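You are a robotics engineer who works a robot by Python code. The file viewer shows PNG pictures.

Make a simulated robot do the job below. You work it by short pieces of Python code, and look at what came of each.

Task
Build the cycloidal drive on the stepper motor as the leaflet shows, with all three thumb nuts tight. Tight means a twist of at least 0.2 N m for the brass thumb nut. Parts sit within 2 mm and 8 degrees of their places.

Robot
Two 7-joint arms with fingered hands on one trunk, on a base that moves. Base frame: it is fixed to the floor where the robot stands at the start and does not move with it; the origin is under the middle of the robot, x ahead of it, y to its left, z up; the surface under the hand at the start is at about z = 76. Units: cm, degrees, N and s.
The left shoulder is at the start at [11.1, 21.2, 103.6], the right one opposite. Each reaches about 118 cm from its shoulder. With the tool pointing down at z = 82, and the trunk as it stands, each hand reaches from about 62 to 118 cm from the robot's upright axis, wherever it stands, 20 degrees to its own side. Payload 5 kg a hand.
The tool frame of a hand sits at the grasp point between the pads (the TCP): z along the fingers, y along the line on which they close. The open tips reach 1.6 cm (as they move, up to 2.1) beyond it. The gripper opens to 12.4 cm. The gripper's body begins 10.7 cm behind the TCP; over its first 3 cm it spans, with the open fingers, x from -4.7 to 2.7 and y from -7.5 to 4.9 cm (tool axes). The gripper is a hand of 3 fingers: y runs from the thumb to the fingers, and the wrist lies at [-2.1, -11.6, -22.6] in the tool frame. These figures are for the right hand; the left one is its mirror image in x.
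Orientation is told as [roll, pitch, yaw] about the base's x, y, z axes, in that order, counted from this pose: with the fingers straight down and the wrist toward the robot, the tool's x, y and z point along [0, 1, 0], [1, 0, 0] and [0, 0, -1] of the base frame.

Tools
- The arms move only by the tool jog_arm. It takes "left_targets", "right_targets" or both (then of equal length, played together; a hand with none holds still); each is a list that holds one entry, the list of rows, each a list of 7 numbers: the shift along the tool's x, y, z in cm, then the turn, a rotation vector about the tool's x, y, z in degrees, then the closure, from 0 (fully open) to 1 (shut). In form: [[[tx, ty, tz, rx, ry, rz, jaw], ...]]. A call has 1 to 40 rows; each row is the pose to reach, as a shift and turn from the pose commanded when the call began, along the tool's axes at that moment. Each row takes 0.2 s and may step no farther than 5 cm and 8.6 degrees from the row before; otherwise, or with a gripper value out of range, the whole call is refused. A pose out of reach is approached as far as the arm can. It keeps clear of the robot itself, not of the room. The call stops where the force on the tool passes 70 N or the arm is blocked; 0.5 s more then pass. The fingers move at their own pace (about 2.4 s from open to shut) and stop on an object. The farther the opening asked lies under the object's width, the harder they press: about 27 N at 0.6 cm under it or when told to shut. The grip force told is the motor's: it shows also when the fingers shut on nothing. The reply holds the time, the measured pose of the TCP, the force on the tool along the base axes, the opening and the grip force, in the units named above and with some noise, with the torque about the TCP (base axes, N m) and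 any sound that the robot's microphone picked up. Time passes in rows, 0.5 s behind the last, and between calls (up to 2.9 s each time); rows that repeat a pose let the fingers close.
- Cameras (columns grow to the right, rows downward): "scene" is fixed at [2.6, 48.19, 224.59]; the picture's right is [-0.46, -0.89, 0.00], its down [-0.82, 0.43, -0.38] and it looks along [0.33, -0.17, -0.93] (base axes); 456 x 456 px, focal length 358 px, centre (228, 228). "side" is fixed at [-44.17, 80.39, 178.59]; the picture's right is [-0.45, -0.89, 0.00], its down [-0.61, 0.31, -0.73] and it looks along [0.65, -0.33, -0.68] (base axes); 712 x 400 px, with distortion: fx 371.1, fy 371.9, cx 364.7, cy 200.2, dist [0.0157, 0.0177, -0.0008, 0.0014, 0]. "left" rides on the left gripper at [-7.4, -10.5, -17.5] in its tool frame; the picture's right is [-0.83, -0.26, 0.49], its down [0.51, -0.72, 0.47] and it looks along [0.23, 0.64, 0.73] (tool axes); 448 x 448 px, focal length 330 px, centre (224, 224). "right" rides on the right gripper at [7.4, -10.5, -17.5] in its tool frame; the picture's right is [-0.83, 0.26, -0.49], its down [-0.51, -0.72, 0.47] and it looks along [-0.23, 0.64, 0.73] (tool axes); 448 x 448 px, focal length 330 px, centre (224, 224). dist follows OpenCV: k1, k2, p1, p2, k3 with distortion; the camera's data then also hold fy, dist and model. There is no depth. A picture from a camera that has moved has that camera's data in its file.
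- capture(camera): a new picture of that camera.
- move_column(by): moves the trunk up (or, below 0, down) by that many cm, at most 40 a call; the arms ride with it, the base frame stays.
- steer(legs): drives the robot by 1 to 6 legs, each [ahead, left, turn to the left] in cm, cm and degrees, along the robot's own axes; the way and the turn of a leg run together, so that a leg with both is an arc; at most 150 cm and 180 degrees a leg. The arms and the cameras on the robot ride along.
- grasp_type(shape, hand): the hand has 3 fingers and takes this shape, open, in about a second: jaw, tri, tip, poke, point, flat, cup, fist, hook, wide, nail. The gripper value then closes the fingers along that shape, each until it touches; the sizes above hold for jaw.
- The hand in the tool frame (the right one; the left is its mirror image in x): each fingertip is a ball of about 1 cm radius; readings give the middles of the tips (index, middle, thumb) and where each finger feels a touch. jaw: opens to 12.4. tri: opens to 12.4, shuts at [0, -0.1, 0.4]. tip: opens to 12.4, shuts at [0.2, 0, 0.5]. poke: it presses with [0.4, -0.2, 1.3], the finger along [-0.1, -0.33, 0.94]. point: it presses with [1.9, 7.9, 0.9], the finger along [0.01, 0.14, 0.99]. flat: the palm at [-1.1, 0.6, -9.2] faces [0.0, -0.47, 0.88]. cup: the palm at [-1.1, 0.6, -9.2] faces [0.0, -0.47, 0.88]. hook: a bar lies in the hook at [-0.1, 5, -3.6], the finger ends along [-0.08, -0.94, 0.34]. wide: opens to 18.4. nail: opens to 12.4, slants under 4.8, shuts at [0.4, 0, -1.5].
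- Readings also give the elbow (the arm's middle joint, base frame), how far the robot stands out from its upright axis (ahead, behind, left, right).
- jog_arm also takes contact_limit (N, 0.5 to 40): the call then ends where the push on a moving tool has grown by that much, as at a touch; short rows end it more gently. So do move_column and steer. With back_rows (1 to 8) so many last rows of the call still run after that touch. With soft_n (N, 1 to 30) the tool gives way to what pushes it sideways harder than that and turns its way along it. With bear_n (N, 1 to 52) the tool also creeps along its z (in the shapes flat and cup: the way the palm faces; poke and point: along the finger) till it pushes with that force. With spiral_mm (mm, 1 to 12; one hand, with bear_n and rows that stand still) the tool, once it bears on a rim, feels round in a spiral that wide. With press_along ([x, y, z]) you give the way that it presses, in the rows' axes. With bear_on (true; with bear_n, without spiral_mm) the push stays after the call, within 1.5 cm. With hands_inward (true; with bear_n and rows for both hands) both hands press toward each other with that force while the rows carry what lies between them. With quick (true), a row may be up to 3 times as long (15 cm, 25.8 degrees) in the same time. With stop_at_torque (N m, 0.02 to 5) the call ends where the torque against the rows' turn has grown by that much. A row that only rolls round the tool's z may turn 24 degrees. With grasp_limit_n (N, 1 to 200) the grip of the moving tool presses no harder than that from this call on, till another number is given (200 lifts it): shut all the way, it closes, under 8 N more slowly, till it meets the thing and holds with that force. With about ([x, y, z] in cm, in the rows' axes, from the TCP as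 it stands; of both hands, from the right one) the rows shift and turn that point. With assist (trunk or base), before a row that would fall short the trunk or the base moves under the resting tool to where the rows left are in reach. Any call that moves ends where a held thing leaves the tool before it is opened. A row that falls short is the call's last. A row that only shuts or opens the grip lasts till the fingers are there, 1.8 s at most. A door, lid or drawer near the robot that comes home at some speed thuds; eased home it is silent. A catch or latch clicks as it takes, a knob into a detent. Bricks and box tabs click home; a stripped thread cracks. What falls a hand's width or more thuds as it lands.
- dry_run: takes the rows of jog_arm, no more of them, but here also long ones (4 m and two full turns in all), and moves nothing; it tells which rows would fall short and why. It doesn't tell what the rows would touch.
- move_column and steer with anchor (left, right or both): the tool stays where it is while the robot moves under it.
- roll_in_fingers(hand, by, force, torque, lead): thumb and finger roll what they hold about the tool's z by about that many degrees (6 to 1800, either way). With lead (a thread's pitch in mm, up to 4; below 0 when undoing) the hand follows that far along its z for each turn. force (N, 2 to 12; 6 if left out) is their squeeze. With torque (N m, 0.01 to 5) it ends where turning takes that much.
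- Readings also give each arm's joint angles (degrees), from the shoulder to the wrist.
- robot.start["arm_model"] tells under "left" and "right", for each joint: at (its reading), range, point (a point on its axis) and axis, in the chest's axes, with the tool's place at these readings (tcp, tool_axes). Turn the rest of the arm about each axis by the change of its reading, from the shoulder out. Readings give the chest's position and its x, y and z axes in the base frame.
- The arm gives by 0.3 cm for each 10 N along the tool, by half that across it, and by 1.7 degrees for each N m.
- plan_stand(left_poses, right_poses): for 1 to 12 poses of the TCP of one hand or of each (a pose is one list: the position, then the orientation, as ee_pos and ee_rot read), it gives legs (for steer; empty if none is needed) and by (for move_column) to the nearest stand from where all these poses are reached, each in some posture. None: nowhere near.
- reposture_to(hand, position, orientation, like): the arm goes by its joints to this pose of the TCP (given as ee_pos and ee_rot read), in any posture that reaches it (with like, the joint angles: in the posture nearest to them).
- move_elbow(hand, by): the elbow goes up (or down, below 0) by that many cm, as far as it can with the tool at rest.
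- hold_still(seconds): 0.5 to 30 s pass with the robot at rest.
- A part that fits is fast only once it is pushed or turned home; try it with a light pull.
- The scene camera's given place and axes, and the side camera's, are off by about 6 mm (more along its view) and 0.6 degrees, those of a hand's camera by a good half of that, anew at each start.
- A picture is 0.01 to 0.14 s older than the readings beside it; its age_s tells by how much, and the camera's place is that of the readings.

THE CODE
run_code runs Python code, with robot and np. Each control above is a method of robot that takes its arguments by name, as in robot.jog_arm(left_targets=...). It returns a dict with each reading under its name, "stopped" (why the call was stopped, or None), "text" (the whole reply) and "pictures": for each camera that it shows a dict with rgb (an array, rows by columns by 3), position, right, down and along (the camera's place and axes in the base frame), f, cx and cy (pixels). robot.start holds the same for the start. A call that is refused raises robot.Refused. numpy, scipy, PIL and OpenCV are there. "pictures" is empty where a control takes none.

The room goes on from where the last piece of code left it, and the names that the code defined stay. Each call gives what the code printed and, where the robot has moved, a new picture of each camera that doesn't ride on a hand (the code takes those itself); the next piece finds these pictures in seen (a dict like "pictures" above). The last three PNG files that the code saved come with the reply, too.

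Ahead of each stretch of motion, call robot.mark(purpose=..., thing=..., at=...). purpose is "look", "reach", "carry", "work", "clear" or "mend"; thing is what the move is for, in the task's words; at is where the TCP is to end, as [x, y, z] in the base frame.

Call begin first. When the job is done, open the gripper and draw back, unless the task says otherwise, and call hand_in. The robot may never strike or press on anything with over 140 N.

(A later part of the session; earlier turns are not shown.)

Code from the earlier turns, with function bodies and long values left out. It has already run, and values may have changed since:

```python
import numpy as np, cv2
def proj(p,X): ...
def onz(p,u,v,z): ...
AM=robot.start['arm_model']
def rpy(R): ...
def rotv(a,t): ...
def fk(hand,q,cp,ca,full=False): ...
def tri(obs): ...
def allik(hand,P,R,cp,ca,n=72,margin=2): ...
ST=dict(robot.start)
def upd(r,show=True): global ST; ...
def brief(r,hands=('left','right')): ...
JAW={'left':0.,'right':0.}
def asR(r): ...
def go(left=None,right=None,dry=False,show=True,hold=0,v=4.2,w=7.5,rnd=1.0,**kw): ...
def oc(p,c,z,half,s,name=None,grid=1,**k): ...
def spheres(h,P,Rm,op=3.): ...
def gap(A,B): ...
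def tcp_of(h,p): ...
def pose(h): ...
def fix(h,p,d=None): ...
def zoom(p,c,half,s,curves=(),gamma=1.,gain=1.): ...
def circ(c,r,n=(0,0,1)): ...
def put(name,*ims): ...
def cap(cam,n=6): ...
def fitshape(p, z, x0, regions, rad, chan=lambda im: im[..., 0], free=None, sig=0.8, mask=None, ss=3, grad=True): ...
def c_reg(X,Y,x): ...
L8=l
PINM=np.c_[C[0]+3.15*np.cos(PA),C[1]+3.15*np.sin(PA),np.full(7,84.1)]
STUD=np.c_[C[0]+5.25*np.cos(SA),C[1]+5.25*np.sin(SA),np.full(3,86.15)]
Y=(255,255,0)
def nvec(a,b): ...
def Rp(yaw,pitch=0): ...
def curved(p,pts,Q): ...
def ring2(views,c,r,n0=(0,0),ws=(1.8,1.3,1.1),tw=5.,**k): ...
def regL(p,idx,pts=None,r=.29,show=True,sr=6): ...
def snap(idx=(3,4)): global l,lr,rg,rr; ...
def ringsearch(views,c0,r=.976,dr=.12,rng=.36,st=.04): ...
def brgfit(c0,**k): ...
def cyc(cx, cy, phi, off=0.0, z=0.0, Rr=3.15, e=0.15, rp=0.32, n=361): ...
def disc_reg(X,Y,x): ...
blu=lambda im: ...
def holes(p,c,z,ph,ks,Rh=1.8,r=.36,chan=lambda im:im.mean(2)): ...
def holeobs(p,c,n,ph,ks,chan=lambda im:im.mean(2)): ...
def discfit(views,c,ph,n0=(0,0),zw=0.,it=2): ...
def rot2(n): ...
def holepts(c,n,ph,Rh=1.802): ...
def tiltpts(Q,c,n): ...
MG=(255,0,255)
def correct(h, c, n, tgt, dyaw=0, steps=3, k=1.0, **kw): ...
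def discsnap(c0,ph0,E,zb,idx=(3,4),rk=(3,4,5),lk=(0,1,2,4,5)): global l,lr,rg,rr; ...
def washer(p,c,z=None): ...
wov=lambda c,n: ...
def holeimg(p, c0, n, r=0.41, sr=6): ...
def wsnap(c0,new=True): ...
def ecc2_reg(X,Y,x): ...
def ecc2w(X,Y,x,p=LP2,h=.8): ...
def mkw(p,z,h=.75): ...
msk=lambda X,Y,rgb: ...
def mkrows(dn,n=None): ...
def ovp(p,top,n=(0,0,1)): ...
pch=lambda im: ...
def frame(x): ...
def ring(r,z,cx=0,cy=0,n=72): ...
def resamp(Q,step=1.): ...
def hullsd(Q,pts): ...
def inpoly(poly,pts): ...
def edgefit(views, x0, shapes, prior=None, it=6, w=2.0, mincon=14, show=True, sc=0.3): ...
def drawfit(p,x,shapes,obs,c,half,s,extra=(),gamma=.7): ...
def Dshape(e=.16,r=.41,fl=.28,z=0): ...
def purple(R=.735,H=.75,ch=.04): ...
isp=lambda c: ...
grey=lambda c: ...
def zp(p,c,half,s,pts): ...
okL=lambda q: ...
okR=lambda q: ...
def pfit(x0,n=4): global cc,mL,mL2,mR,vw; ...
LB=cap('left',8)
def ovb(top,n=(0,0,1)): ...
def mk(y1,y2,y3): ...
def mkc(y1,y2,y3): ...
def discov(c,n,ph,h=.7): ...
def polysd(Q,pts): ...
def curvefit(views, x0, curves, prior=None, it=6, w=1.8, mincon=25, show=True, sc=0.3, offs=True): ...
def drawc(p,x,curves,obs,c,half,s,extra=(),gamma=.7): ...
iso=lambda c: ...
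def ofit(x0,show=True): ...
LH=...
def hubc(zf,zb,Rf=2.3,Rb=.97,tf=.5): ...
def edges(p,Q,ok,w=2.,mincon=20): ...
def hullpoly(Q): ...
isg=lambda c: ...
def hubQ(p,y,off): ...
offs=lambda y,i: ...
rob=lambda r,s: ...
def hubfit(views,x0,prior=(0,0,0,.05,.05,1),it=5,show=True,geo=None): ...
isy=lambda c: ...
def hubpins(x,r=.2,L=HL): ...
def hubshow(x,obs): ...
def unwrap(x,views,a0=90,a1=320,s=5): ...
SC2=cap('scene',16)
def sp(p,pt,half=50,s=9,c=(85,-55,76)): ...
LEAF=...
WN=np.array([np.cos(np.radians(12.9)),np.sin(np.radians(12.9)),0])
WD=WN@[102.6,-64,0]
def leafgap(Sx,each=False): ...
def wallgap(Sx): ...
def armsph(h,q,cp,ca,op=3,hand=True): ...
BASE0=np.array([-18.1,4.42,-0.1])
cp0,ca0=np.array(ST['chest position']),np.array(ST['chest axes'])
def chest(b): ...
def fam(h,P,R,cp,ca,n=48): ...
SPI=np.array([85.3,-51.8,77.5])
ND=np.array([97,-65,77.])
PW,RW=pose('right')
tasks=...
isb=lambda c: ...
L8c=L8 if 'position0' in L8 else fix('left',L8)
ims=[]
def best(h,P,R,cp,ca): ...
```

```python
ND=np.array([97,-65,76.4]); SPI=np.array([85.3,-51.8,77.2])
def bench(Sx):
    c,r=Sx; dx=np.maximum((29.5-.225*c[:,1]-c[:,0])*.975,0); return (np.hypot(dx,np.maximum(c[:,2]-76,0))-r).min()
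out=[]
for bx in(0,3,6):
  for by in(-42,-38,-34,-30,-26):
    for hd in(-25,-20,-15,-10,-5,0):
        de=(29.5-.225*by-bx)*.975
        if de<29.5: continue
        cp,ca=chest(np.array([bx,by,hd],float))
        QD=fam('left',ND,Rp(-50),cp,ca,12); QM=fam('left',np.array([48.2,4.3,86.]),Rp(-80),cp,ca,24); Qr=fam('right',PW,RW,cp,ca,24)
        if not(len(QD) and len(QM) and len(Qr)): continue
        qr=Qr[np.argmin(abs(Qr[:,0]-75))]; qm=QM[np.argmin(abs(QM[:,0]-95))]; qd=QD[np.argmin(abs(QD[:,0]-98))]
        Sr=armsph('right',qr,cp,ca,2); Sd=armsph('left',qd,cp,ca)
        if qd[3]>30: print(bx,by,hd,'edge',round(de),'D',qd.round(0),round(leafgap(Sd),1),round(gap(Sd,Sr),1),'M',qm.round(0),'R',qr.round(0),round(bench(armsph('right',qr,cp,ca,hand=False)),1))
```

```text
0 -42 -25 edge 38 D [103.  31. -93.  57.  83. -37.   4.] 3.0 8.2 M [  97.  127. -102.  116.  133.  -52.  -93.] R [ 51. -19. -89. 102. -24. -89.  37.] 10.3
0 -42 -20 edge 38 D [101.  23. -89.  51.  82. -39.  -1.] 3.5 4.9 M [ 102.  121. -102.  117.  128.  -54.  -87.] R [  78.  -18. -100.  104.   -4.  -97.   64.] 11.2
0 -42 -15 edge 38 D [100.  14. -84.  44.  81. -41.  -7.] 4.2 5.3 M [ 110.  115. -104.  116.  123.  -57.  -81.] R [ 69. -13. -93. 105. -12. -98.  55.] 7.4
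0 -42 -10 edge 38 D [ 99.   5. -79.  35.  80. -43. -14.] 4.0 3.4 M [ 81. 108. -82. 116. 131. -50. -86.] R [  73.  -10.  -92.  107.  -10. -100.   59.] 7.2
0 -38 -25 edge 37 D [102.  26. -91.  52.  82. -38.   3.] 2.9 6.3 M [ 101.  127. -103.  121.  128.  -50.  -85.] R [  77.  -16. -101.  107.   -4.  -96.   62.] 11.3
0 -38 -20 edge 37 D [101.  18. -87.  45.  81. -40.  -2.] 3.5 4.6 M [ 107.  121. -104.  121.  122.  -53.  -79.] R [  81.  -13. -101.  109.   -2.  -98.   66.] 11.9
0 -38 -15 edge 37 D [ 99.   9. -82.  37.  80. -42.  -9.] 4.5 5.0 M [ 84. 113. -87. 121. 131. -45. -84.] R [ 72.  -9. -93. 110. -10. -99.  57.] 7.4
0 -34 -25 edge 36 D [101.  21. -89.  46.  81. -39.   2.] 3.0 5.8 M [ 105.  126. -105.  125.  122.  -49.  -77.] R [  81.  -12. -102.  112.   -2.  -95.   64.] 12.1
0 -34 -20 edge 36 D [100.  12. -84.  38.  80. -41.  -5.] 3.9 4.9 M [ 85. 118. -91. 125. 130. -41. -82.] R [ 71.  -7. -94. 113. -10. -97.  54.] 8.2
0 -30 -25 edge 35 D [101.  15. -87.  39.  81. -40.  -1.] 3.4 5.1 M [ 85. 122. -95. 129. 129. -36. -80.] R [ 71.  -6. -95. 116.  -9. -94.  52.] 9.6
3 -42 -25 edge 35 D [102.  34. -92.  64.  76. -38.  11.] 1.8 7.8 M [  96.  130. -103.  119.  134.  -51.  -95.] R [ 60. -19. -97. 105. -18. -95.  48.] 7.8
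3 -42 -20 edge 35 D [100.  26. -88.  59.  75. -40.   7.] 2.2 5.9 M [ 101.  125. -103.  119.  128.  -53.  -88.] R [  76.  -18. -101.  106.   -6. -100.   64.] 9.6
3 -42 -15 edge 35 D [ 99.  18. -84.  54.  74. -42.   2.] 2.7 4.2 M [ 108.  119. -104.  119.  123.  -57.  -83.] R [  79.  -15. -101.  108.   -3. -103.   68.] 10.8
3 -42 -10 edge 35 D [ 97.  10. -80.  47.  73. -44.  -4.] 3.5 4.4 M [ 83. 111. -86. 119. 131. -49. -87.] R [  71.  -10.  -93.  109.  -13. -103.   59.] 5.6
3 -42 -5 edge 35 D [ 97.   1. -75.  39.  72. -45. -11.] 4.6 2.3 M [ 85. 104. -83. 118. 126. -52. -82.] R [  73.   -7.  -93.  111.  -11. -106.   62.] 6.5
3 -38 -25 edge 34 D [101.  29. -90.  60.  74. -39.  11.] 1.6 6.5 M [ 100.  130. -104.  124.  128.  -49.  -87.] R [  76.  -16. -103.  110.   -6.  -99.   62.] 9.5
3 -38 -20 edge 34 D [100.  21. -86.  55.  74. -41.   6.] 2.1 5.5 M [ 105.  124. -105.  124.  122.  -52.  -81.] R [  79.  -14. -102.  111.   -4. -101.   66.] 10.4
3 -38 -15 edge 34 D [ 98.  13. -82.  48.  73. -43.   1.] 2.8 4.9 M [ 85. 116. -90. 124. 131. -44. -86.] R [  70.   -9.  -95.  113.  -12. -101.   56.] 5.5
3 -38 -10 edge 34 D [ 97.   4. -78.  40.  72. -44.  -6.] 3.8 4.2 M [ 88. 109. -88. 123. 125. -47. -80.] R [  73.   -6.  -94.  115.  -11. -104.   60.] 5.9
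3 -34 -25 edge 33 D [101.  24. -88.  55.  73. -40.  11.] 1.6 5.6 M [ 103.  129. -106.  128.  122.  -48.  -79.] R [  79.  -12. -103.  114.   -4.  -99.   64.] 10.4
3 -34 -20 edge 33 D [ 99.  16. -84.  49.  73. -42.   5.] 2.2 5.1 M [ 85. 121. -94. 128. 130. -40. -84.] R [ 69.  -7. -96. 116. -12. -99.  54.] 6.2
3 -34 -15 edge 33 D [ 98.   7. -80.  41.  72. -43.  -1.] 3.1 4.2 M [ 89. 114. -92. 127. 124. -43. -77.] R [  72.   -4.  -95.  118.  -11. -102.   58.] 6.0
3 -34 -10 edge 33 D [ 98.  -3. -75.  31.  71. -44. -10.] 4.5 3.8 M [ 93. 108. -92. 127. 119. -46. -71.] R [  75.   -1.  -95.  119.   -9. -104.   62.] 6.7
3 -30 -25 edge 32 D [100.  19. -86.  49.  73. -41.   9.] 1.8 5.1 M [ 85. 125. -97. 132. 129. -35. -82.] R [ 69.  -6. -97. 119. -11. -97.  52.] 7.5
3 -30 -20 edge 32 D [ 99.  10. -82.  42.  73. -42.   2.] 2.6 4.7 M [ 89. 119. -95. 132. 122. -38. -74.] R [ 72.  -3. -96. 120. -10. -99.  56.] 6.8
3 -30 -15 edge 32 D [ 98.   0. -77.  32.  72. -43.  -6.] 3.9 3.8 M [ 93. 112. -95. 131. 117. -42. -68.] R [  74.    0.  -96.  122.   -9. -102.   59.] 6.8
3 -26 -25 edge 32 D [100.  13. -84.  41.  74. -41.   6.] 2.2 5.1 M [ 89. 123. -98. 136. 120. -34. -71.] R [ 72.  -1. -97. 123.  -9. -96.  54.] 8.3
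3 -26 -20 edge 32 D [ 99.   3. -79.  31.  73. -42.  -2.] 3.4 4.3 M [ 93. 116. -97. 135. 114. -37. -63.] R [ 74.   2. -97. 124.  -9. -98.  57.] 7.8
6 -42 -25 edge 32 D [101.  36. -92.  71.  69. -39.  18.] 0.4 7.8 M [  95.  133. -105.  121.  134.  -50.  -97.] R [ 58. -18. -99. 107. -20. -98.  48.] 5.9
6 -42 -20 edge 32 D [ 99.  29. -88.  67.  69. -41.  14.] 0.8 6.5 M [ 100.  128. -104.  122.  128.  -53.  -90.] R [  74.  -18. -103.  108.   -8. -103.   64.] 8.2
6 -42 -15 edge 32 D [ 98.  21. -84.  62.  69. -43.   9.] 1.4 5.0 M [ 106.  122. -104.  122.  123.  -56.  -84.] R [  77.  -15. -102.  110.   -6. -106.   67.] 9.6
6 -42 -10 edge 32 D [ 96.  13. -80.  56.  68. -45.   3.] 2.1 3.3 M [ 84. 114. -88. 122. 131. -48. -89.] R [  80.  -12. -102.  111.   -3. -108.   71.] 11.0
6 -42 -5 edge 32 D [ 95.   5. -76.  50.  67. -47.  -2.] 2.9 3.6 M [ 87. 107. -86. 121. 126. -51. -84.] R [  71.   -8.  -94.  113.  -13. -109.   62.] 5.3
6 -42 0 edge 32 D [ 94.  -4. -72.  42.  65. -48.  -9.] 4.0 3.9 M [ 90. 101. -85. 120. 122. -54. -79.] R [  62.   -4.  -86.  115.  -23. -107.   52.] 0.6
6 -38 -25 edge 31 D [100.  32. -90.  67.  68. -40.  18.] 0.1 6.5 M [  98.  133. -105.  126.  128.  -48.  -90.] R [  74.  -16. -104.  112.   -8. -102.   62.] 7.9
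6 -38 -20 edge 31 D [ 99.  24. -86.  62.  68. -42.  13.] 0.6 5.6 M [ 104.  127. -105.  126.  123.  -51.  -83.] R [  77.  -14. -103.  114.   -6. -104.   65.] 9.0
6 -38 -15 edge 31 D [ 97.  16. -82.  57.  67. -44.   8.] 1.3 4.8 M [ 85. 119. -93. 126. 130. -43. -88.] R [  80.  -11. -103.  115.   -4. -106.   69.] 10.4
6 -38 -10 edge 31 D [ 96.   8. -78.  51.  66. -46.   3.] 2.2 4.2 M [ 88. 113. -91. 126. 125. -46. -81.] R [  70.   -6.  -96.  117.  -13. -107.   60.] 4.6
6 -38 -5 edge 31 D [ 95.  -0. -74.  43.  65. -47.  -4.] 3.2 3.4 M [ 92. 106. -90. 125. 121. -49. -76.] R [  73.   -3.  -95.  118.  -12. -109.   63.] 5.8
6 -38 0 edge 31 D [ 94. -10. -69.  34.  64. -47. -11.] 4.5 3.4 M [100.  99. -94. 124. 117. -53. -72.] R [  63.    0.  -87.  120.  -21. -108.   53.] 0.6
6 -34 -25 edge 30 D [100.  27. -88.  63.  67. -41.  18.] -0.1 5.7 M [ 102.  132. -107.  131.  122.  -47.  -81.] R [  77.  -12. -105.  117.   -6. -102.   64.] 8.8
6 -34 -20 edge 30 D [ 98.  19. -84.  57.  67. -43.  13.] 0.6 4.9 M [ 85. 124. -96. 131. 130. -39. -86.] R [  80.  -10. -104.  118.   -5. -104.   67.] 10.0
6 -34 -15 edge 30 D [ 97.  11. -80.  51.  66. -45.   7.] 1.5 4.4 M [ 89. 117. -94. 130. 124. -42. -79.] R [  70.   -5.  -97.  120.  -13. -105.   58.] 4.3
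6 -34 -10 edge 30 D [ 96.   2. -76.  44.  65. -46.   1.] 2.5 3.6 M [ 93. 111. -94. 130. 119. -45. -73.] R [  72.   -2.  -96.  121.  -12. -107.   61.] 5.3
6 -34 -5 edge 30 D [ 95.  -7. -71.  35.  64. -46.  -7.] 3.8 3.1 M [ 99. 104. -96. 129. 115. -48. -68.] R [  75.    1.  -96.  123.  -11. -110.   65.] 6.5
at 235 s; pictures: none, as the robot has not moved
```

```python
B2=np.array([1,-41,-14.])
def near(h,P,R,cp,ca,q0,pull=0):
    Q=allik(h,P,asR(R),cp,ca,96,2)
    if not len(Q): return None
    rg_=np.array(AM[h]['range']); mid=rg_.mean(1); hf=(rg_[:,1]-rg_[:,0])/2
    return Q[np.argmin(((Q-q0)**2).sum(1)+pull*(((Q-mid)/hf)**4).sum(1))]
ql=np.array(ST['left_joint angles']); qr=np.array(ST['right_joint angles']); PL=np.array([49,5,97.]); RL=Rp(-72)
for s in np.linspace(0,1,9):
    cp,ca=chest(BASE0+(B2-BASE0)*s); ql=near('left',PL,RL,cp,ca,ql,300); qr=near('right',PW,RW,cp,ca,qr,300)
    Sl,Sr=armsph('left',ql,cp,ca),armsph('right',qr,cp,ca,2)
    print(round(s,2),ql.round(0),fk('left',ql,cp,ca,True)[2][3].round(0),qr.round(0),fk('right',qr,cp,ca,True)[2][3].round(0),'gap',round(gap(Sl,Sr),1),'bench',round(bench(armsph('right',qr,cp,ca,hand=False)),1),'leaf',round(leafgap(Sr),1))
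def simpath(pts,q,cp,ca,Sr,n=4,op=4,pull=300,show=True):
    for (Pa,ya),(Pb,yb) in zip(pts[:-1],pts[1:]):
        for s in np.linspace(0,1,n+1)[1:]:
            P=np.array(Pa)+(np.array(Pb)-np.array(Pa))*s; y_=ya+(yb-ya)*s; q2=near('left',P,Rp(y_),cp,ca,q,pull)
            if q2 is None: print('no ik',P); continue
            q=q2; Sl=armsph('left',q,cp,ca,op)
            if show: print(P.round(0),round(y_),q.round(0),'el',fk('left',q,cp,ca,True)[2][3].round(0),'leaf',leafgap(Sl,True)[1:],'right',round(gap(Sl,Sr),1))
    return q
qs=simpath([(PL,-72),((60,-12,102),-55),((69,-35,100),-40),((82,-49,90),-33),((85.3,-51.8,80),-33)],ql,cp,ca,Sr)
```

```text
0.0 [ 97.  40. -68. 110.  82. -66.  -7.] [ 26.  54. 111.] [ 67.  54. -63. 126.   9. -62.  48.] [ 10. -53. 101.] gap 8.6 bench 19.7 leaf 15.6
0.12 [ 94.  50. -65. 115.  85. -66. -10.] [ 25.  54. 111.] [ 67.  46. -64. 127.   5. -70.  48.] [ 13. -55.  97.] gap 8.6 bench 17.9 leaf 15.6
0.25 [ 94.  61. -66. 120.  90. -62. -13.] [ 22.  53. 114.] [ 66.  37. -66. 128.   1. -76.  46.] [ 17. -56.  93.] gap 8.6 bench 16.2 leaf 15.6
0.38 [ 94.  72. -68. 124.  95. -58. -19.] [ 20.  51. 117.] [ 65.  28. -68. 127.  -3. -82.  44.] [ 20. -56.  89.] gap 8.6 bench 14.0 leaf 15.6
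0.5 [ 96.  83. -71. 126. 102. -55. -28.] [ 16.  48. 121.] [ 66.  20. -73. 125.  -7. -87.  46.] [ 23. -57.  87.] gap 8.6 bench 12.2 leaf 15.6
0.62 [ 82.  94. -61. 127. 110. -52. -38.] [ 13.  44. 125.] [ 66.  12. -78. 122. -10. -91.  46.] [ 26. -57.  86.] gap 8.6 bench 10.4 leaf 15.6
0.75 [ 85. 104. -68. 126. 119. -51. -51.] [ 10.  38. 129.] [ 65.   4. -81. 118. -13. -94.  47.] [ 29. -57.  85.] gap 8.6 bench 8.7 leaf 15.6
0.88 [ 91. 113. -76. 125. 126. -53. -62.] [  7.  32. 131.] [ 64.  -4. -85. 113. -16. -96.  47.] [ 30. -57.  85.] gap 8.6 bench 7.1 leaf 15.6
1.0 [ 92. 120. -80. 121. 132. -56. -73.] [  6.  25. 133.] [ 61. -11. -88. 108. -19. -97.  47.] [ 31. -56.  85.] gap 8.6 bench 6.4 leaf 15.6
[52.  1. 98.] -68 [ 89. 117. -75. 124. 128. -51. -62.] el [  9.  25. 133.] leaf [19.5 49.4 56. ] right 6.4
[ 54.  -4. 100.] -64 [ 84. 114. -68. 126. 124. -47. -49.] el [ 12.  25. 133.] leaf [18.3 44.7 51.7] right 6.8
[ 57.  -8. 101.] -59 [ 85. 109. -64. 128. 114. -47. -33.] el [ 16.  26. 131.] leaf [17.  40.1 47.5] right 8.0
[ 60. -12. 102.] -55 [ 83. 103. -58. 129. 105. -48. -18.] el [ 20.  25. 129.] leaf [15.9 35.7 43.6] right 9.3
[ 62. -18. 102.] -51 [ 75.  94. -48. 130.  93. -51.  -1.] el [ 26.  25. 126.] leaf [14.6 29.9 38. ] right 11.0
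[ 64. -24. 101.] -48 [ 76.  83. -45. 130.  81. -59.  13.] el [ 32.  22. 120.] leaf [13.3 24.2 32.5] right 12.8
[ 67. -29. 100.] -44 [ 77.  72. -44. 129.  71. -68.  23.] el [ 39.  18. 114.] leaf [12.1 18.7 27.1] right 10.2
[ 69. -35. 100.] -40 [ 83.  63. -50. 126.  64. -74.  31.] el [ 44.  13. 111.] leaf [10.9 13.7 22.1] right 8.0
[ 72. -38.  98.] -38 [ 84.  57. -52. 121.  59. -74.  32.] el [ 47.   9. 109.] leaf [ 7.8 11.8 19.4] right 5.8
[ 76. -42.  95.] -36 [ 84.  51. -55. 115.  54. -74.  33.] el [ 49.   6. 107.] leaf [ 7.  10.2 17.3] right 3.9
[ 79. -46.  92.] -35 [ 84.  45. -56. 109.  50. -74.  34.] el [ 51.   2. 105.] leaf [ 7.7  8.1 16. ] right 2.2
[ 82. -49.  90.] -33 [ 85.  39. -58. 101.  47. -72.  34.] el [ 53.  -3. 103.] leaf [ 9.   3.2 13.6] right 0.9
[ 83. -50.  88.] -33 [ 83.  38. -58.  99.  45. -70.  33.] el [ 53.  -4. 102.] leaf [ 8.8  1.2 11.6] right 0.2
[ 84. -50.  85.] -33 [ 82.  37. -58.  96.  44. -68.  32.] el [ 53.  -5. 101.] leaf [8.6 0.8 9.9] right -0.4
[ 84. -51.  82.] -33 [ 81.  35. -59.  93.  43. -66.  32.] el [ 52.  -6. 100.] leaf [8.3 2.1 8.6] right -1.0
[ 85. -52.  80.] -33 [ 80.  34. -59.  90.  41. -64.  31.] el [52. -7. 99.] leaf [7.6 3.8 7.7] right -1.9
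at 235 s; pictures: none, as the robot has not moved
```

```python
robot.mark(purpose='clear',thing='yellow output hub',at=[49,5,97])
P_,R_=pose('left')
r=go(left=[(P_+[0,0,3.5],R_,.72,2.5),((49,5,97),Rp(-72,-1),.3,3.5)])
robot.mark(purpose='reach',thing='grey cover',at=[85.3,-51.8,77])
r=robot.grasp_type(shape='nail',hand='left'); upd(r,False); JAW['left']=0
b=np.array(ST['robot x, y, heading']); th=np.radians(B2[2]-b[2]); leg=(rotv([0,0,1],-(np.radians(b[2])+th/2))@np.r_[B2[:2]-b[:2],0])[:2]/np.sinc(th/2/np.pi); print(b,leg,np.degrees(th))
r=robot.steer(legs=[[float(leg[0]),float(leg[1]),float(np.degrees(th))]],anchor='both'); upd(r,False); brief(r); print(ST['robot x, y, heading'],ST['chest position'],r['text'][:300])
```

```text
t 237.2 stopped: None
  left [48.95, 4.92, 96.98] [0.0, -1.4, -72.0] F [0.3, -0.5, 0.0] T [0.0, 0.01, 0.01] w 6.91 g 0.1 q [97.4, 41.2, -69.0, 110.0, 82.8, -63.7, -7.8] el [25.73, 54.91, 110.97]
  | left joints allow a turn about the tool's z of: [170.0, -160.0]
[-18.1    4.42  -0.1 ] [ 24.59049628 -42.83732394] -13.9
t 248.6 stopped: None
  left [48.57, 5.54, 97.06] [0.2, -1.2, -72.0] F [-0.2, 0.5, 0.6] T [0.01, 0.0, -0.02] w 11.0 g 0.1 q [90.1, 120.3, -79.9, 120.7, 134.2, -54.9, -76.0] el [5.51, 24.76, 133.41]
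  right [49.73, -10.87, 82.99] [-15.1, -17.7, 24.3] F [0.6, -0.2, -0.1] T [0.02, 0.0, -0.01] w 1.71 g 0.0 q [61.5, -11.3, -87.8, 107.6, -19.0, -96.9, 47.2] el [30.82, -56.08, 84.51]
[0.09, -40.07, -14.2] [6.0, -41.51, 123.95] time: 248.6
left_ee_pos: [48.57, 5.54, 97.06]
left_ee_rot: [0.2, -1.2, -72.0]
left_contact_force: [-0.2, 0.5, 0.6]
left_ft_torque: [0.01, 0.0, -0.02]
left_width: 11.0
left_gripper_force: 0.1
left_shape: nail
left_fingertips: [[-0.04, 7.0, 0.3], [1.29, -0.4, -5.74], [-0.06, -7.29, 0.17]]
left_joint a
at 249 s; pictures: scene, side
```

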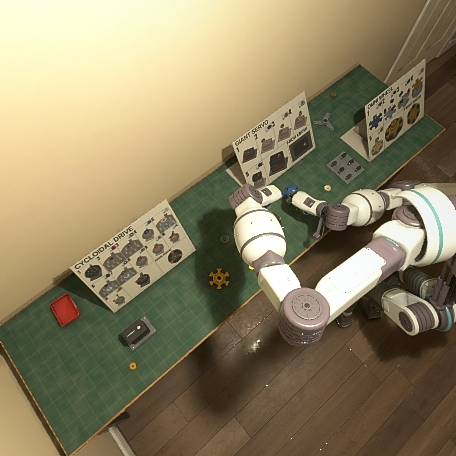

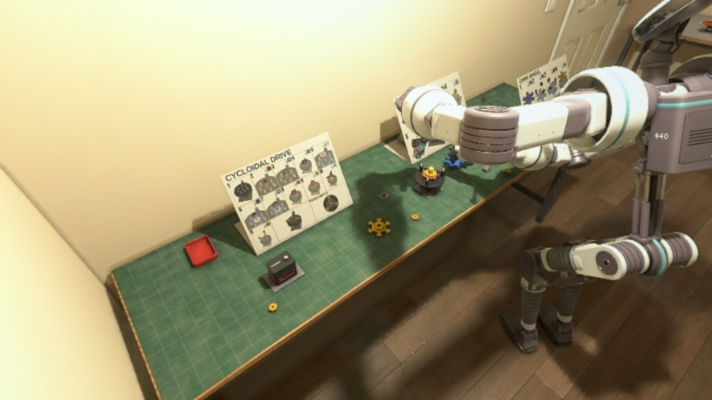

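```python
l=cap('left',12); rr=cap('right',12)
print(pose('left')[0],pose('right')[0],rpy(pose('right')[1]))
def leafov(): 
    o=[]
    for B0,B1,T0 in LEAF[:3]:
        B0,B1,T0=map(np.array,(B0,B1,T0)); o.append((np.array([B0,B1,B1+T0-B0,T0,B0]),(255,255,0)))
    return o
put('a.png',zoom(l,[48,4.2,84.5],55,6,[(circ(T,.32),MG) for T in PINM]+[circ(T,.25) for T in STUD],gamma=.7),zoom(rr,[48,4.2,84.5],85,4,[(circ(T,.32),MG) for T in PINM]+[circ(T,.25) for T in STUD],gamma=.7))
put('b.png',zoom(l,np.array([224,224.]),224,2.2,leafov()[1:]+[SPI,ND],gamma=.7))
```

```text
[48.53492353  5.5885411  96.98975932] [ 49.89057209 -10.84517516  82.98383537] [-15.1545919  -17.54363267  24.36040276]
at 254 s; pictures: a.png, b.png
```

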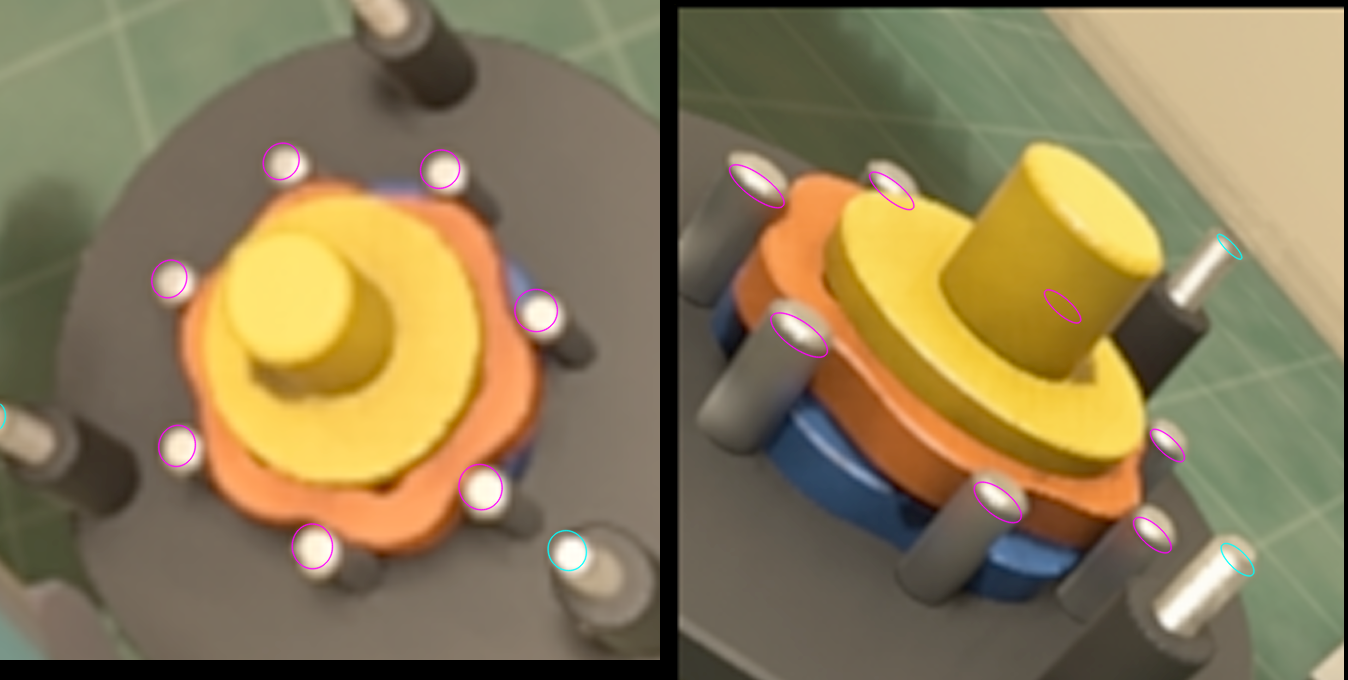

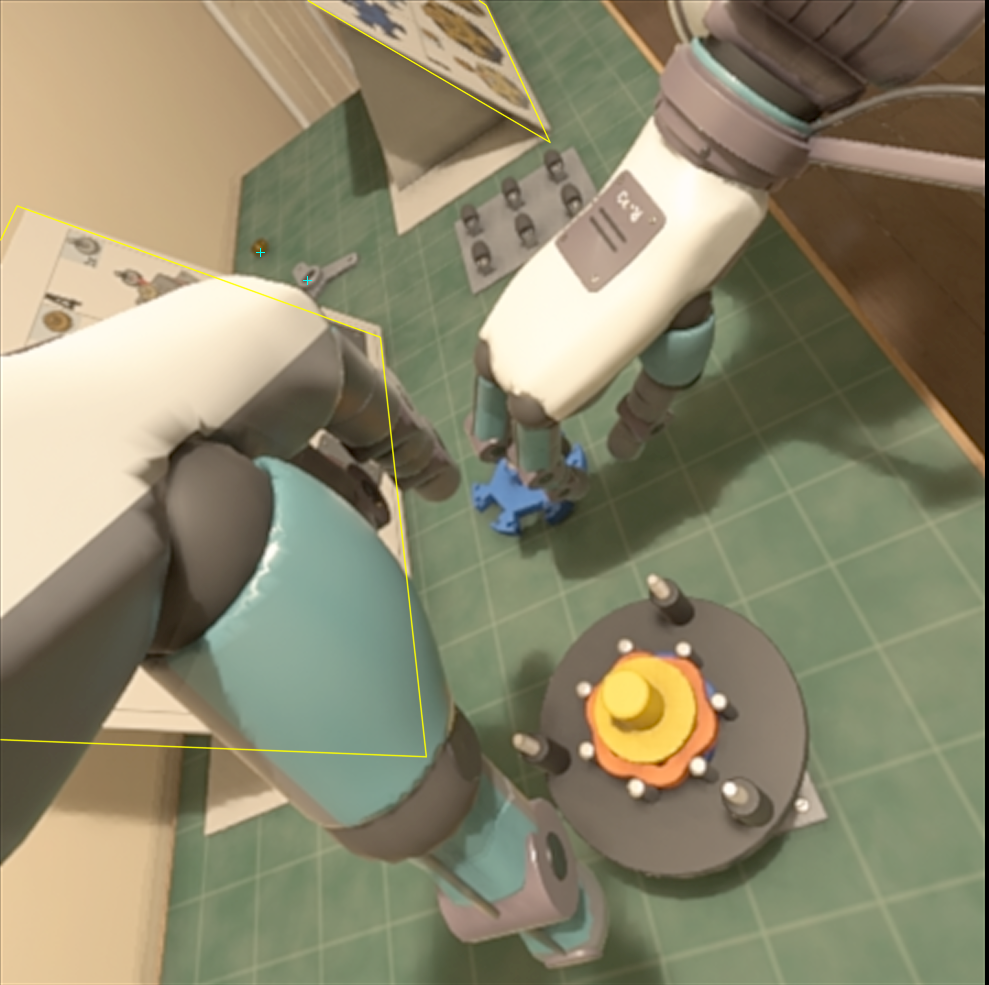

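```python
LV=l; 
put('a.png',zoom(LV,[88,-55,76],34,12,gamma=.6),zoom(SC2,[88,-55,76],34,12,gamma=.6))
cp,ca=np.array(ST['chest position']),np.array(ST['chest axes']); ql=np.array(ST['left_joint angles']); qr=np.array(ST['right_joint angles']); Sr=armsph('right',qr,cp,ca,2)
for yw in(-35,-42,-50,-58):
  for dx,dy in((0,0),(-2,2),(-1,4),(2,2),(4,0)):
    g=[leafgap(spheres('left',np.array([85.3+dx*min(1,(z-77)/10),-52+dy*min(1,(z-77)/10),z]),Rp(yw),4.5)) for z in np.arange(77,102,2)]
    print(yw,dx,dy,np.round(g).astype(int).tolist())
```

```text
-35 0 0 [5, 4, 3, 2, 2, 2, 3, 4, 6, 8, 10, 11, 11]
-35 -2 2 [5, 4, 3, 2, 1, 1, 2, 4, 6, 8, 9, 10, 10]
-35 -1 4 [5, 4, 4, 3, 3, 3, 4, 5, 7, 9, 9, 10, 10]
-35 2 2 [5, 5, 4, 4, 4, 4, 5, 6, 7, 9, 10, 11, 11]
-35 4 0 [5, 5, 5, 5, 5, 6, 6, 7, 8, 10, 11, 12, 13]
-42 0 0 [5, 5, 4, 3, 2, 2, 3, 5, 6, 8, 10, 11, 12]
-42 -2 2 [5, 5, 4, 3, 2, 3, 4, 5, 6, 8, 10, 10, 11]
-42 -1 4 [5, 5, 5, 4, 4, 5, 6, 7, 8, 8, 9, 9, 10]
-42 2 2 [5, 5, 5, 5, 5, 5, 6, 7, 8, 9, 10, 10, 11]
-42 4 0 [5, 5, 5, 5, 5, 6, 7, 7, 9, 10, 12, 12, 12]
-50 0 0 [3, 4, 5, 4, 4, 4, 4, 6, 7, 9, 10, 12, 12]
-50 -2 2 [3, 4, 5, 5, 4, 4, 5, 6, 8, 9, 10, 11, 11]
-50 -1 4 [3, 4, 4, 5, 5, 6, 6, 7, 7, 8, 8, 9, 9]
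-50 2 2 [3, 4, 4, 4, 5, 5, 6, 7, 8, 9, 9, 10, 10]
-50 4 0 [3, 4, 4, 4, 5, 5, 7, 8, 9, 10, 11, 11, 12]
-58 0 0 [2, 3, 4, 4, 5, 5, 6, 7, 8, 10, 11, 12, 12]
-58 -2 2 [2, 3, 4, 5, 6, 6, 7, 8, 9, 9, 10, 10, 11]
-58 -1 4 [2, 2, 3, 4, 4, 5, 6, 6, 7, 7, 8, 8, 9]
-58 2 2 [2, 2, 3, 3, 3, 4, 5, 6, 8, 8, 9, 9, 10]
-58 4 0 [2, 2, 2, 3, 3, 4, 6, 7, 9, 10, 11, 11, 11]
at 254 s; pictures: a.png
```

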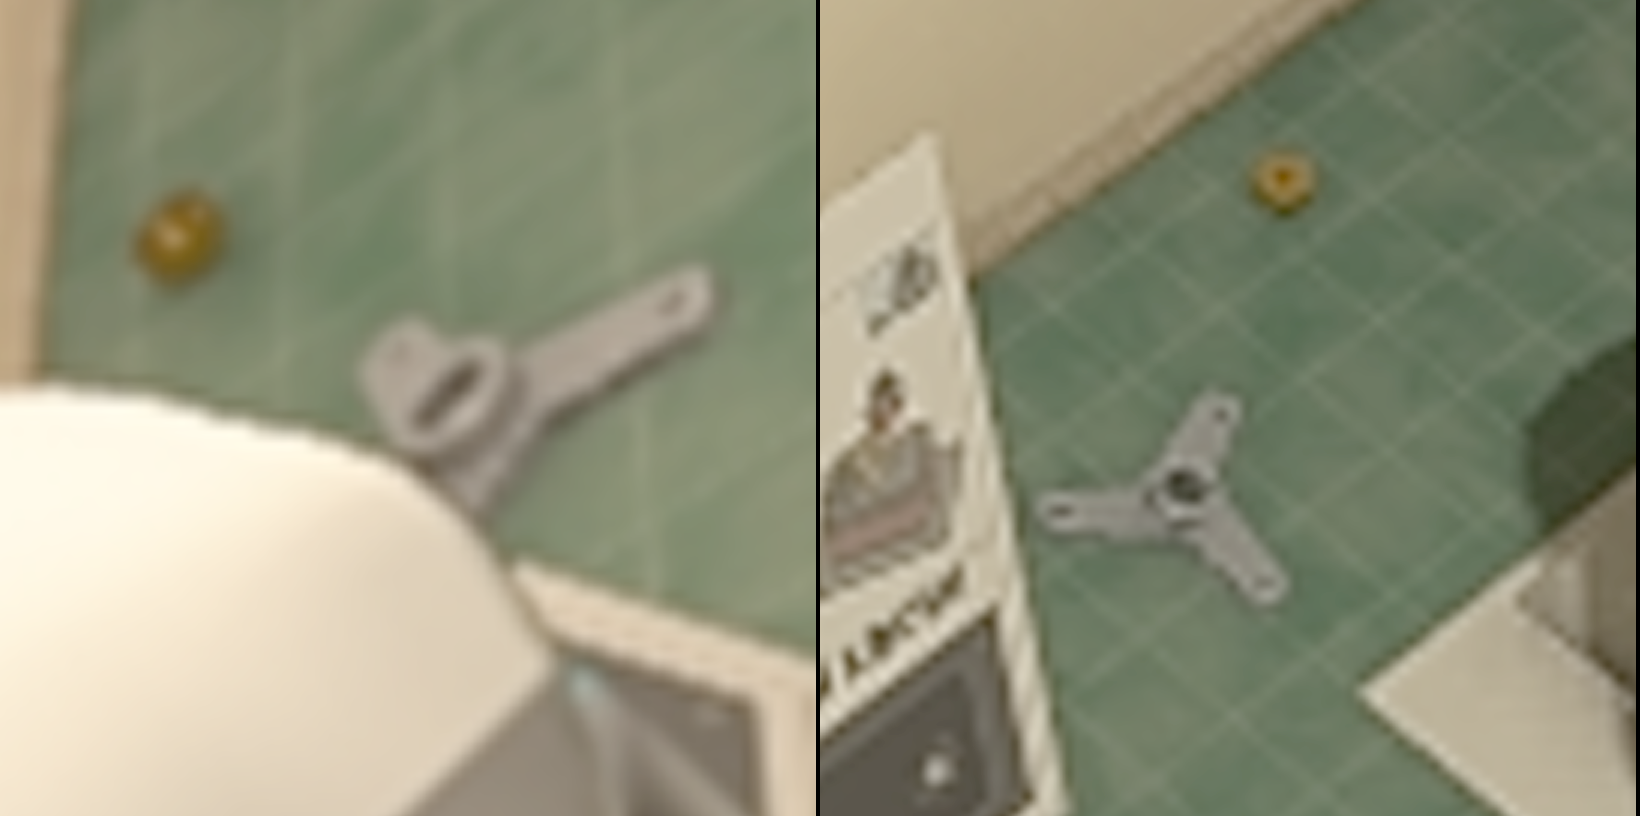

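```python
zc=np.array([88,-55,76.])
SPI=tri([(LV,*zp(LV,zc,34,12,(447,395))),(SC2,*zp(SC2,zc,34,12,(1185-820,487)))]); ND=tri([(LV,*zp(LV,zc,34,12,(174,236))),(SC2,*zp(SC2,zc,34,12,(1283-820,177)))]); print(SPI,ND)
print(onz(LV,*zp(LV,zc,34,12,(447,395)),77.5),onz(SC2,*zp(SC2,zc,34,12,(365,487)),77.5),onz(LV,*zp(LV,zc,34,12,(174,236)),77.),onz(SC2,*zp(SC2,zc,34,12,(463,177)),77.))
hs=np.array([onz(SC2,*zp(SC2,zc,34,12,(a-820,b)),76.5) for a,b in((1058,511),(1222,414),(1266,582))]); c=hs.mean(0); print(c,np.degrees(np.arctan2(*(hs-c)[:,1::-1].T)),np.linalg.norm(hs-c,axis=1))
PL=pose('left')[0]
for path in([(PL,-72),((60,-12,102),-60),((74,-36,101),-50),((86.5,-49.5,92),-43),((85.5,-52,77),-42)],[(PL,-72),((56,-15,104),-75),((72,-38,104),-70),((86.5,-49.5,95),-50),((85.5,-52,77),-42)]):
    qs=simpath(path,ql,cp,ca,Sr,n=3); print()
```

```text
[ 83.33692018 -49.21266433  79.02190906] [ 95.65257558 -62.8251684   78.05185498]
[ 84.90633131 -52.06187652  77.5       ] [ 84.52459569 -50.05316145  77.5       ] [ 96.82494576 -65.23142093  77.        ] [ 96.76384345 -63.3736605   77.        ]
[ 84.49600941 -50.18012269  76.5       ] [  67.56042777  -52.93822679 -170.59009025] [5.3019352  5.08437974 5.1574266 ]
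[52. -0. 99.] -68 [ 89. 115. -73. 124. 127. -51. -59.] el [ 10.  26. 132.] leaf [19.4 48.3 54.9] right 6.2
[ 56.  -6. 100.] -64 [ 83. 109. -63. 126. 120. -48. -43.] el [ 15.  26. 132.] leaf [17.7 41.8 48.9] right 8.1
[ 60. -12. 102.] -60 [ 78. 101. -53. 127. 109. -49. -25.] el [ 21.  26. 129.] leaf [16.1 35.5 43.3] right 9.7
[ 65. -20. 102.] -57 [ 90.  87. -59. 125.  94. -56.  -6.] el [ 30.  23. 122.] leaf [13.3 27.2 35.6] right 13.9
[ 69. -28. 101.] -53 [ 95.  74. -63. 121.  83. -61.   7.] el [ 39.  19. 118.] leaf [10.4 19.7 28.4] right 11.3
[ 74. -36. 101.] -50 [ 96.  61. -63. 115.  74. -66.  16.] el [ 46.  12. 115.] leaf [ 7.6 14.1 22.5] right 9.1
[ 78. -40.  98.] -48 [ 95.  54. -63. 108.  69. -66.  18.] el [ 50.   7. 112.] leaf [ 6.2 13.2 20.2] right 6.7
[ 82. -45.  95.] -45 [ 94.  46. -64. 100.  64. -66.  19.] el [ 53.   2. 110.] leaf [ 5.9 11.5 19.1] right 4.7
[ 86. -50.  92.] -43 [ 94.  39. -64.  91.  60. -64.  19.] el [ 55.  -4. 108.] leaf [ 8.   7.3 17.5] right 3.2
[ 86. -50.  87.] -43 [ 90.  37. -64.  90.  56. -62.  20.] el [ 54.  -5. 105.] leaf [ 7.2  4.2 13.7] right 1.7
[ 86. -51.  82.] -42 [ 86.  36. -64.  88.  53. -59.  20.] el [ 53.  -5. 103.] leaf [ 5.9  4.4 10.8] right 0.4
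[ 86. -52.  77.] -42 [ 83.  34. -65.  85.  49. -56.  20.] el [ 53.  -7. 100.] leaf [4.7 5.9 8.4] right -1.0

[51. -1. 99.] -73 [ 90. 115. -73. 125. 128. -54. -62.] el [  9.  26. 132.] leaf [21.3 47.7 54.2] right 5.3
[ 54.  -8. 102.] -74 [ 94. 108. -69. 128. 121. -56. -48.] el [ 15.  26. 129.] leaf [21.6 40.5 47.5] right 7.0
[ 56. -15. 104.] -75 [ 96.  98. -65. 129. 115. -59. -35.] el [ 22.  26. 126.] leaf [21.8 33.5 41.1] right 9.4
[ 61. -23. 104.] -73 [100.  85. -66. 126. 105. -61. -22.] el [ 32.  23. 122.] leaf [18.6 24.9 33.1] right 13.7
[ 67. -30. 104.] -72 [100.  72. -65. 120.  97. -63. -12.] el [ 41.  18. 119.] leaf [15.3 16.9 25.8] right 11.3
[ 72. -38. 104.] -70 [101.  60. -65. 112.  90. -66.  -6.] el [ 48.  11. 117.] leaf [12.5 10.7 20. ] right 9.4
[ 77. -42. 101.] -63 [ 99.  53. -65. 106.  82. -66.  -0.] el [ 51.   6. 114.] leaf [ 9.2 10.8 18.5] right 7.4
[ 82. -46.  98.] -57 [ 98.  46. -65.  98.  74. -65.   5.] el [ 53.   2. 112.] leaf [ 7.1 12.6 18.7] right 5.6
[ 86. -50.  95.] -50 [ 97.  39. -65.  90.  67. -64.  10.] el [ 55.  -4. 110.] leaf [ 8.6 10.3 19.2] right 4.2
[ 86. -50.  89.] -47 [ 92.  38. -65.  89.  61. -62.  14.] el [ 55.  -4. 107.] leaf [ 7.3  5.7 15.6] right 2.4
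[ 86. -51.  83.] -45 [ 87.  36. -64.  88.  55. -59.  17.] el [ 54.  -5. 104.] leaf [ 5.9  4.3 11.5] right 0.7
[ 86. -52.  77.] -42 [ 83.  34. -65.  85.  49. -56.  20.] el [ 53.  -7. 100.] leaf [4.7 5.9 8.4] right -1.0
at 256 s; pictures: none, as the robot has not moved
```

```python
wps=[((58,-13,103),Rp(-66,-2),.5),((73,-37,103),Rp(-58,-2),.72),((86,-49.8,94),Rp(-45,-2),.72)]
r=go(left=wps,dry=True)
if 'every row' in r['text']:
    r=go(left=wps)
    LS=cap('left',10); P_,R_=tcp_of('left',LS)
    cp,ca=np.array(ST['chest position']),np.array(ST['chest axes']); Sl=armsph('left',ST['left_joint angles'],cp,ca); Sr=armsph('right',ST['right_joint angles'],cp,ca,2); print(leafgap(Sl,True),gap(Sl,Sr))
    put('a.png',zoom(LS,np.array([224,224.]),224,2.2,leafov()[1:]+[np.array([84.9,-52.1,77.5]),np.array([96.8,-65.3,77])],gamma=.7))
```

```text
rows 20 every row is in reach
left fingertips at the last pose, as now bent (base frame): [[91.1, -54.7, 94.1], [86.6, -48.4, 99.8], [81.0, -44.6, 93.6]]
t 262.6 stopped: None
  left [86.09, -49.64, 94.15] [-0.3, -2.0, -45.0] F [0.0, 0.4, -0.3] T [0.01, 0.01, 0.02] w 3.62 g 0.0 q [92.5, 38.8, -60.7, 92.5, 60.1, -65.2, 16.6] el [54.74, -3.47, 108.05]
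  | left joints allow a turn about the tool's z of: [170.0, -160.0]
[37.4  8.5  8.8 18.5] 2.8875176125993764
at 263 s; pictures: scene, side, a.png
```

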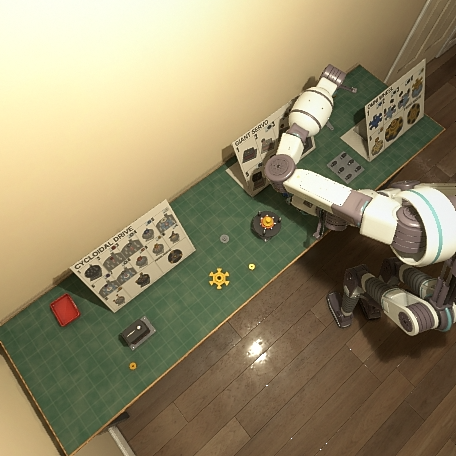

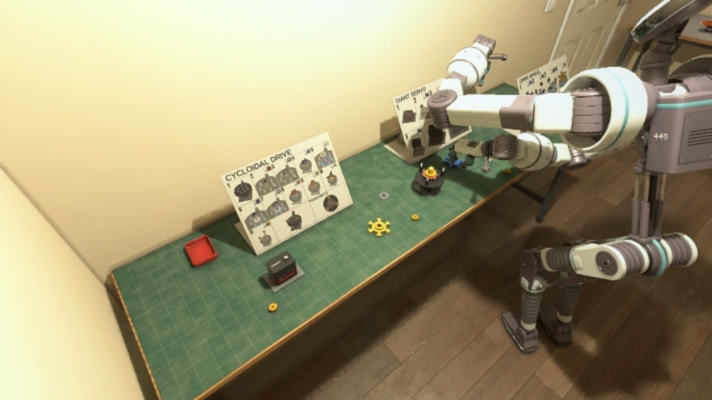

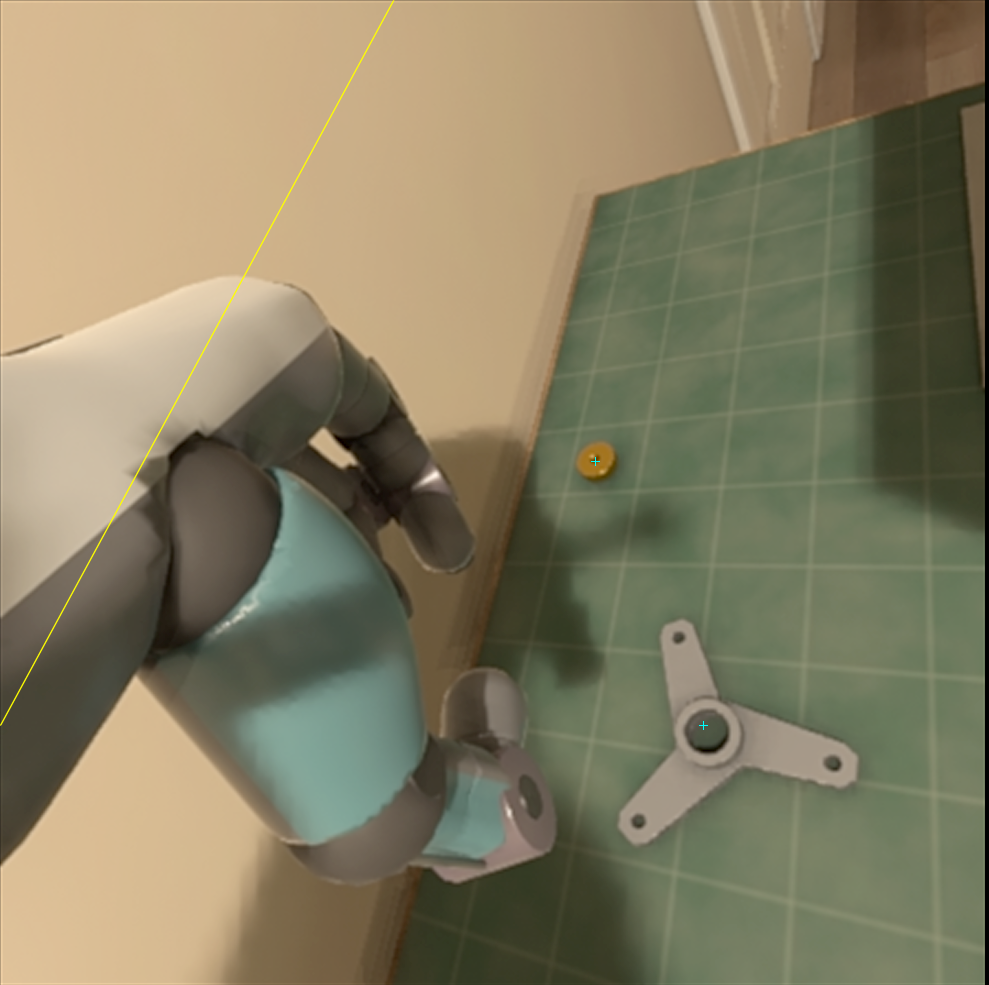

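```python
hp=[(679,637),(833,763),(638,821)]; H3=[]
for u_,v_ in hp:
    X=onz(LS,u_/2.2,v_/2.2,76.4); x,e,sg=fitshape(LS,76.4,[X[0],X[1],.35],c_reg,.62,lambda im:im.mean(2)); H3.append(x); print(x.round(3),e)
H3=np.array(H3); c=H3[:,:2].mean(0); d=H3[:,:2]-c; print(c,np.linalg.norm(d,axis=1),np.degrees(np.arctan2(d[:,1],d[:,0])))
SPc=c; SPH=np.mean(np.degrees(np.arctan2(d[:,1],d[:,0]))%120); print(SPH)
ND=onz(LS,596/2.2,459/2.2,77.); print(ND)
print('edge',onz(LS,597/2.2,197/2.2,76).round(1),onz(LS,500/2.2,575/2.2,76).round(1),onz(LS,398/2.2,960/2.2,76).round(1))
put('a.png',zoom(LS,np.r_[c,76.5],70,7,[circ([*c,76.4],1.55),(circ([*c,77.5],1.55),Y),(circ([*c,77.5],1.05),Y)],gamma=.7),zoom(LS,ND,16,14,gamma=.7))
put('b.png',oc(LS,ND[:2],77,2.5,80,gamma=.7),oc(LS,c,76.4,7,60,gamma=.7))
```

```text
[ 87.963 -56.075   0.333] 2.7
[ 79.549 -52.687   0.348] 3.5
[ 86.672 -47.085   0.34 ] 3.9
[ 84.72806305 -51.9488493 ] [5.24285601 5.23139536 5.23804353] [ -51.89998377 -171.88850731   68.21431407]
68.14194099707048
[ 96.86184122 -65.46005992  77.        ]
edge [108.5 -91.   76. ] [100.6 -56.8  76. ] [ 96. -36.  76.]
at 263 s; pictures: a.png, b.png
```

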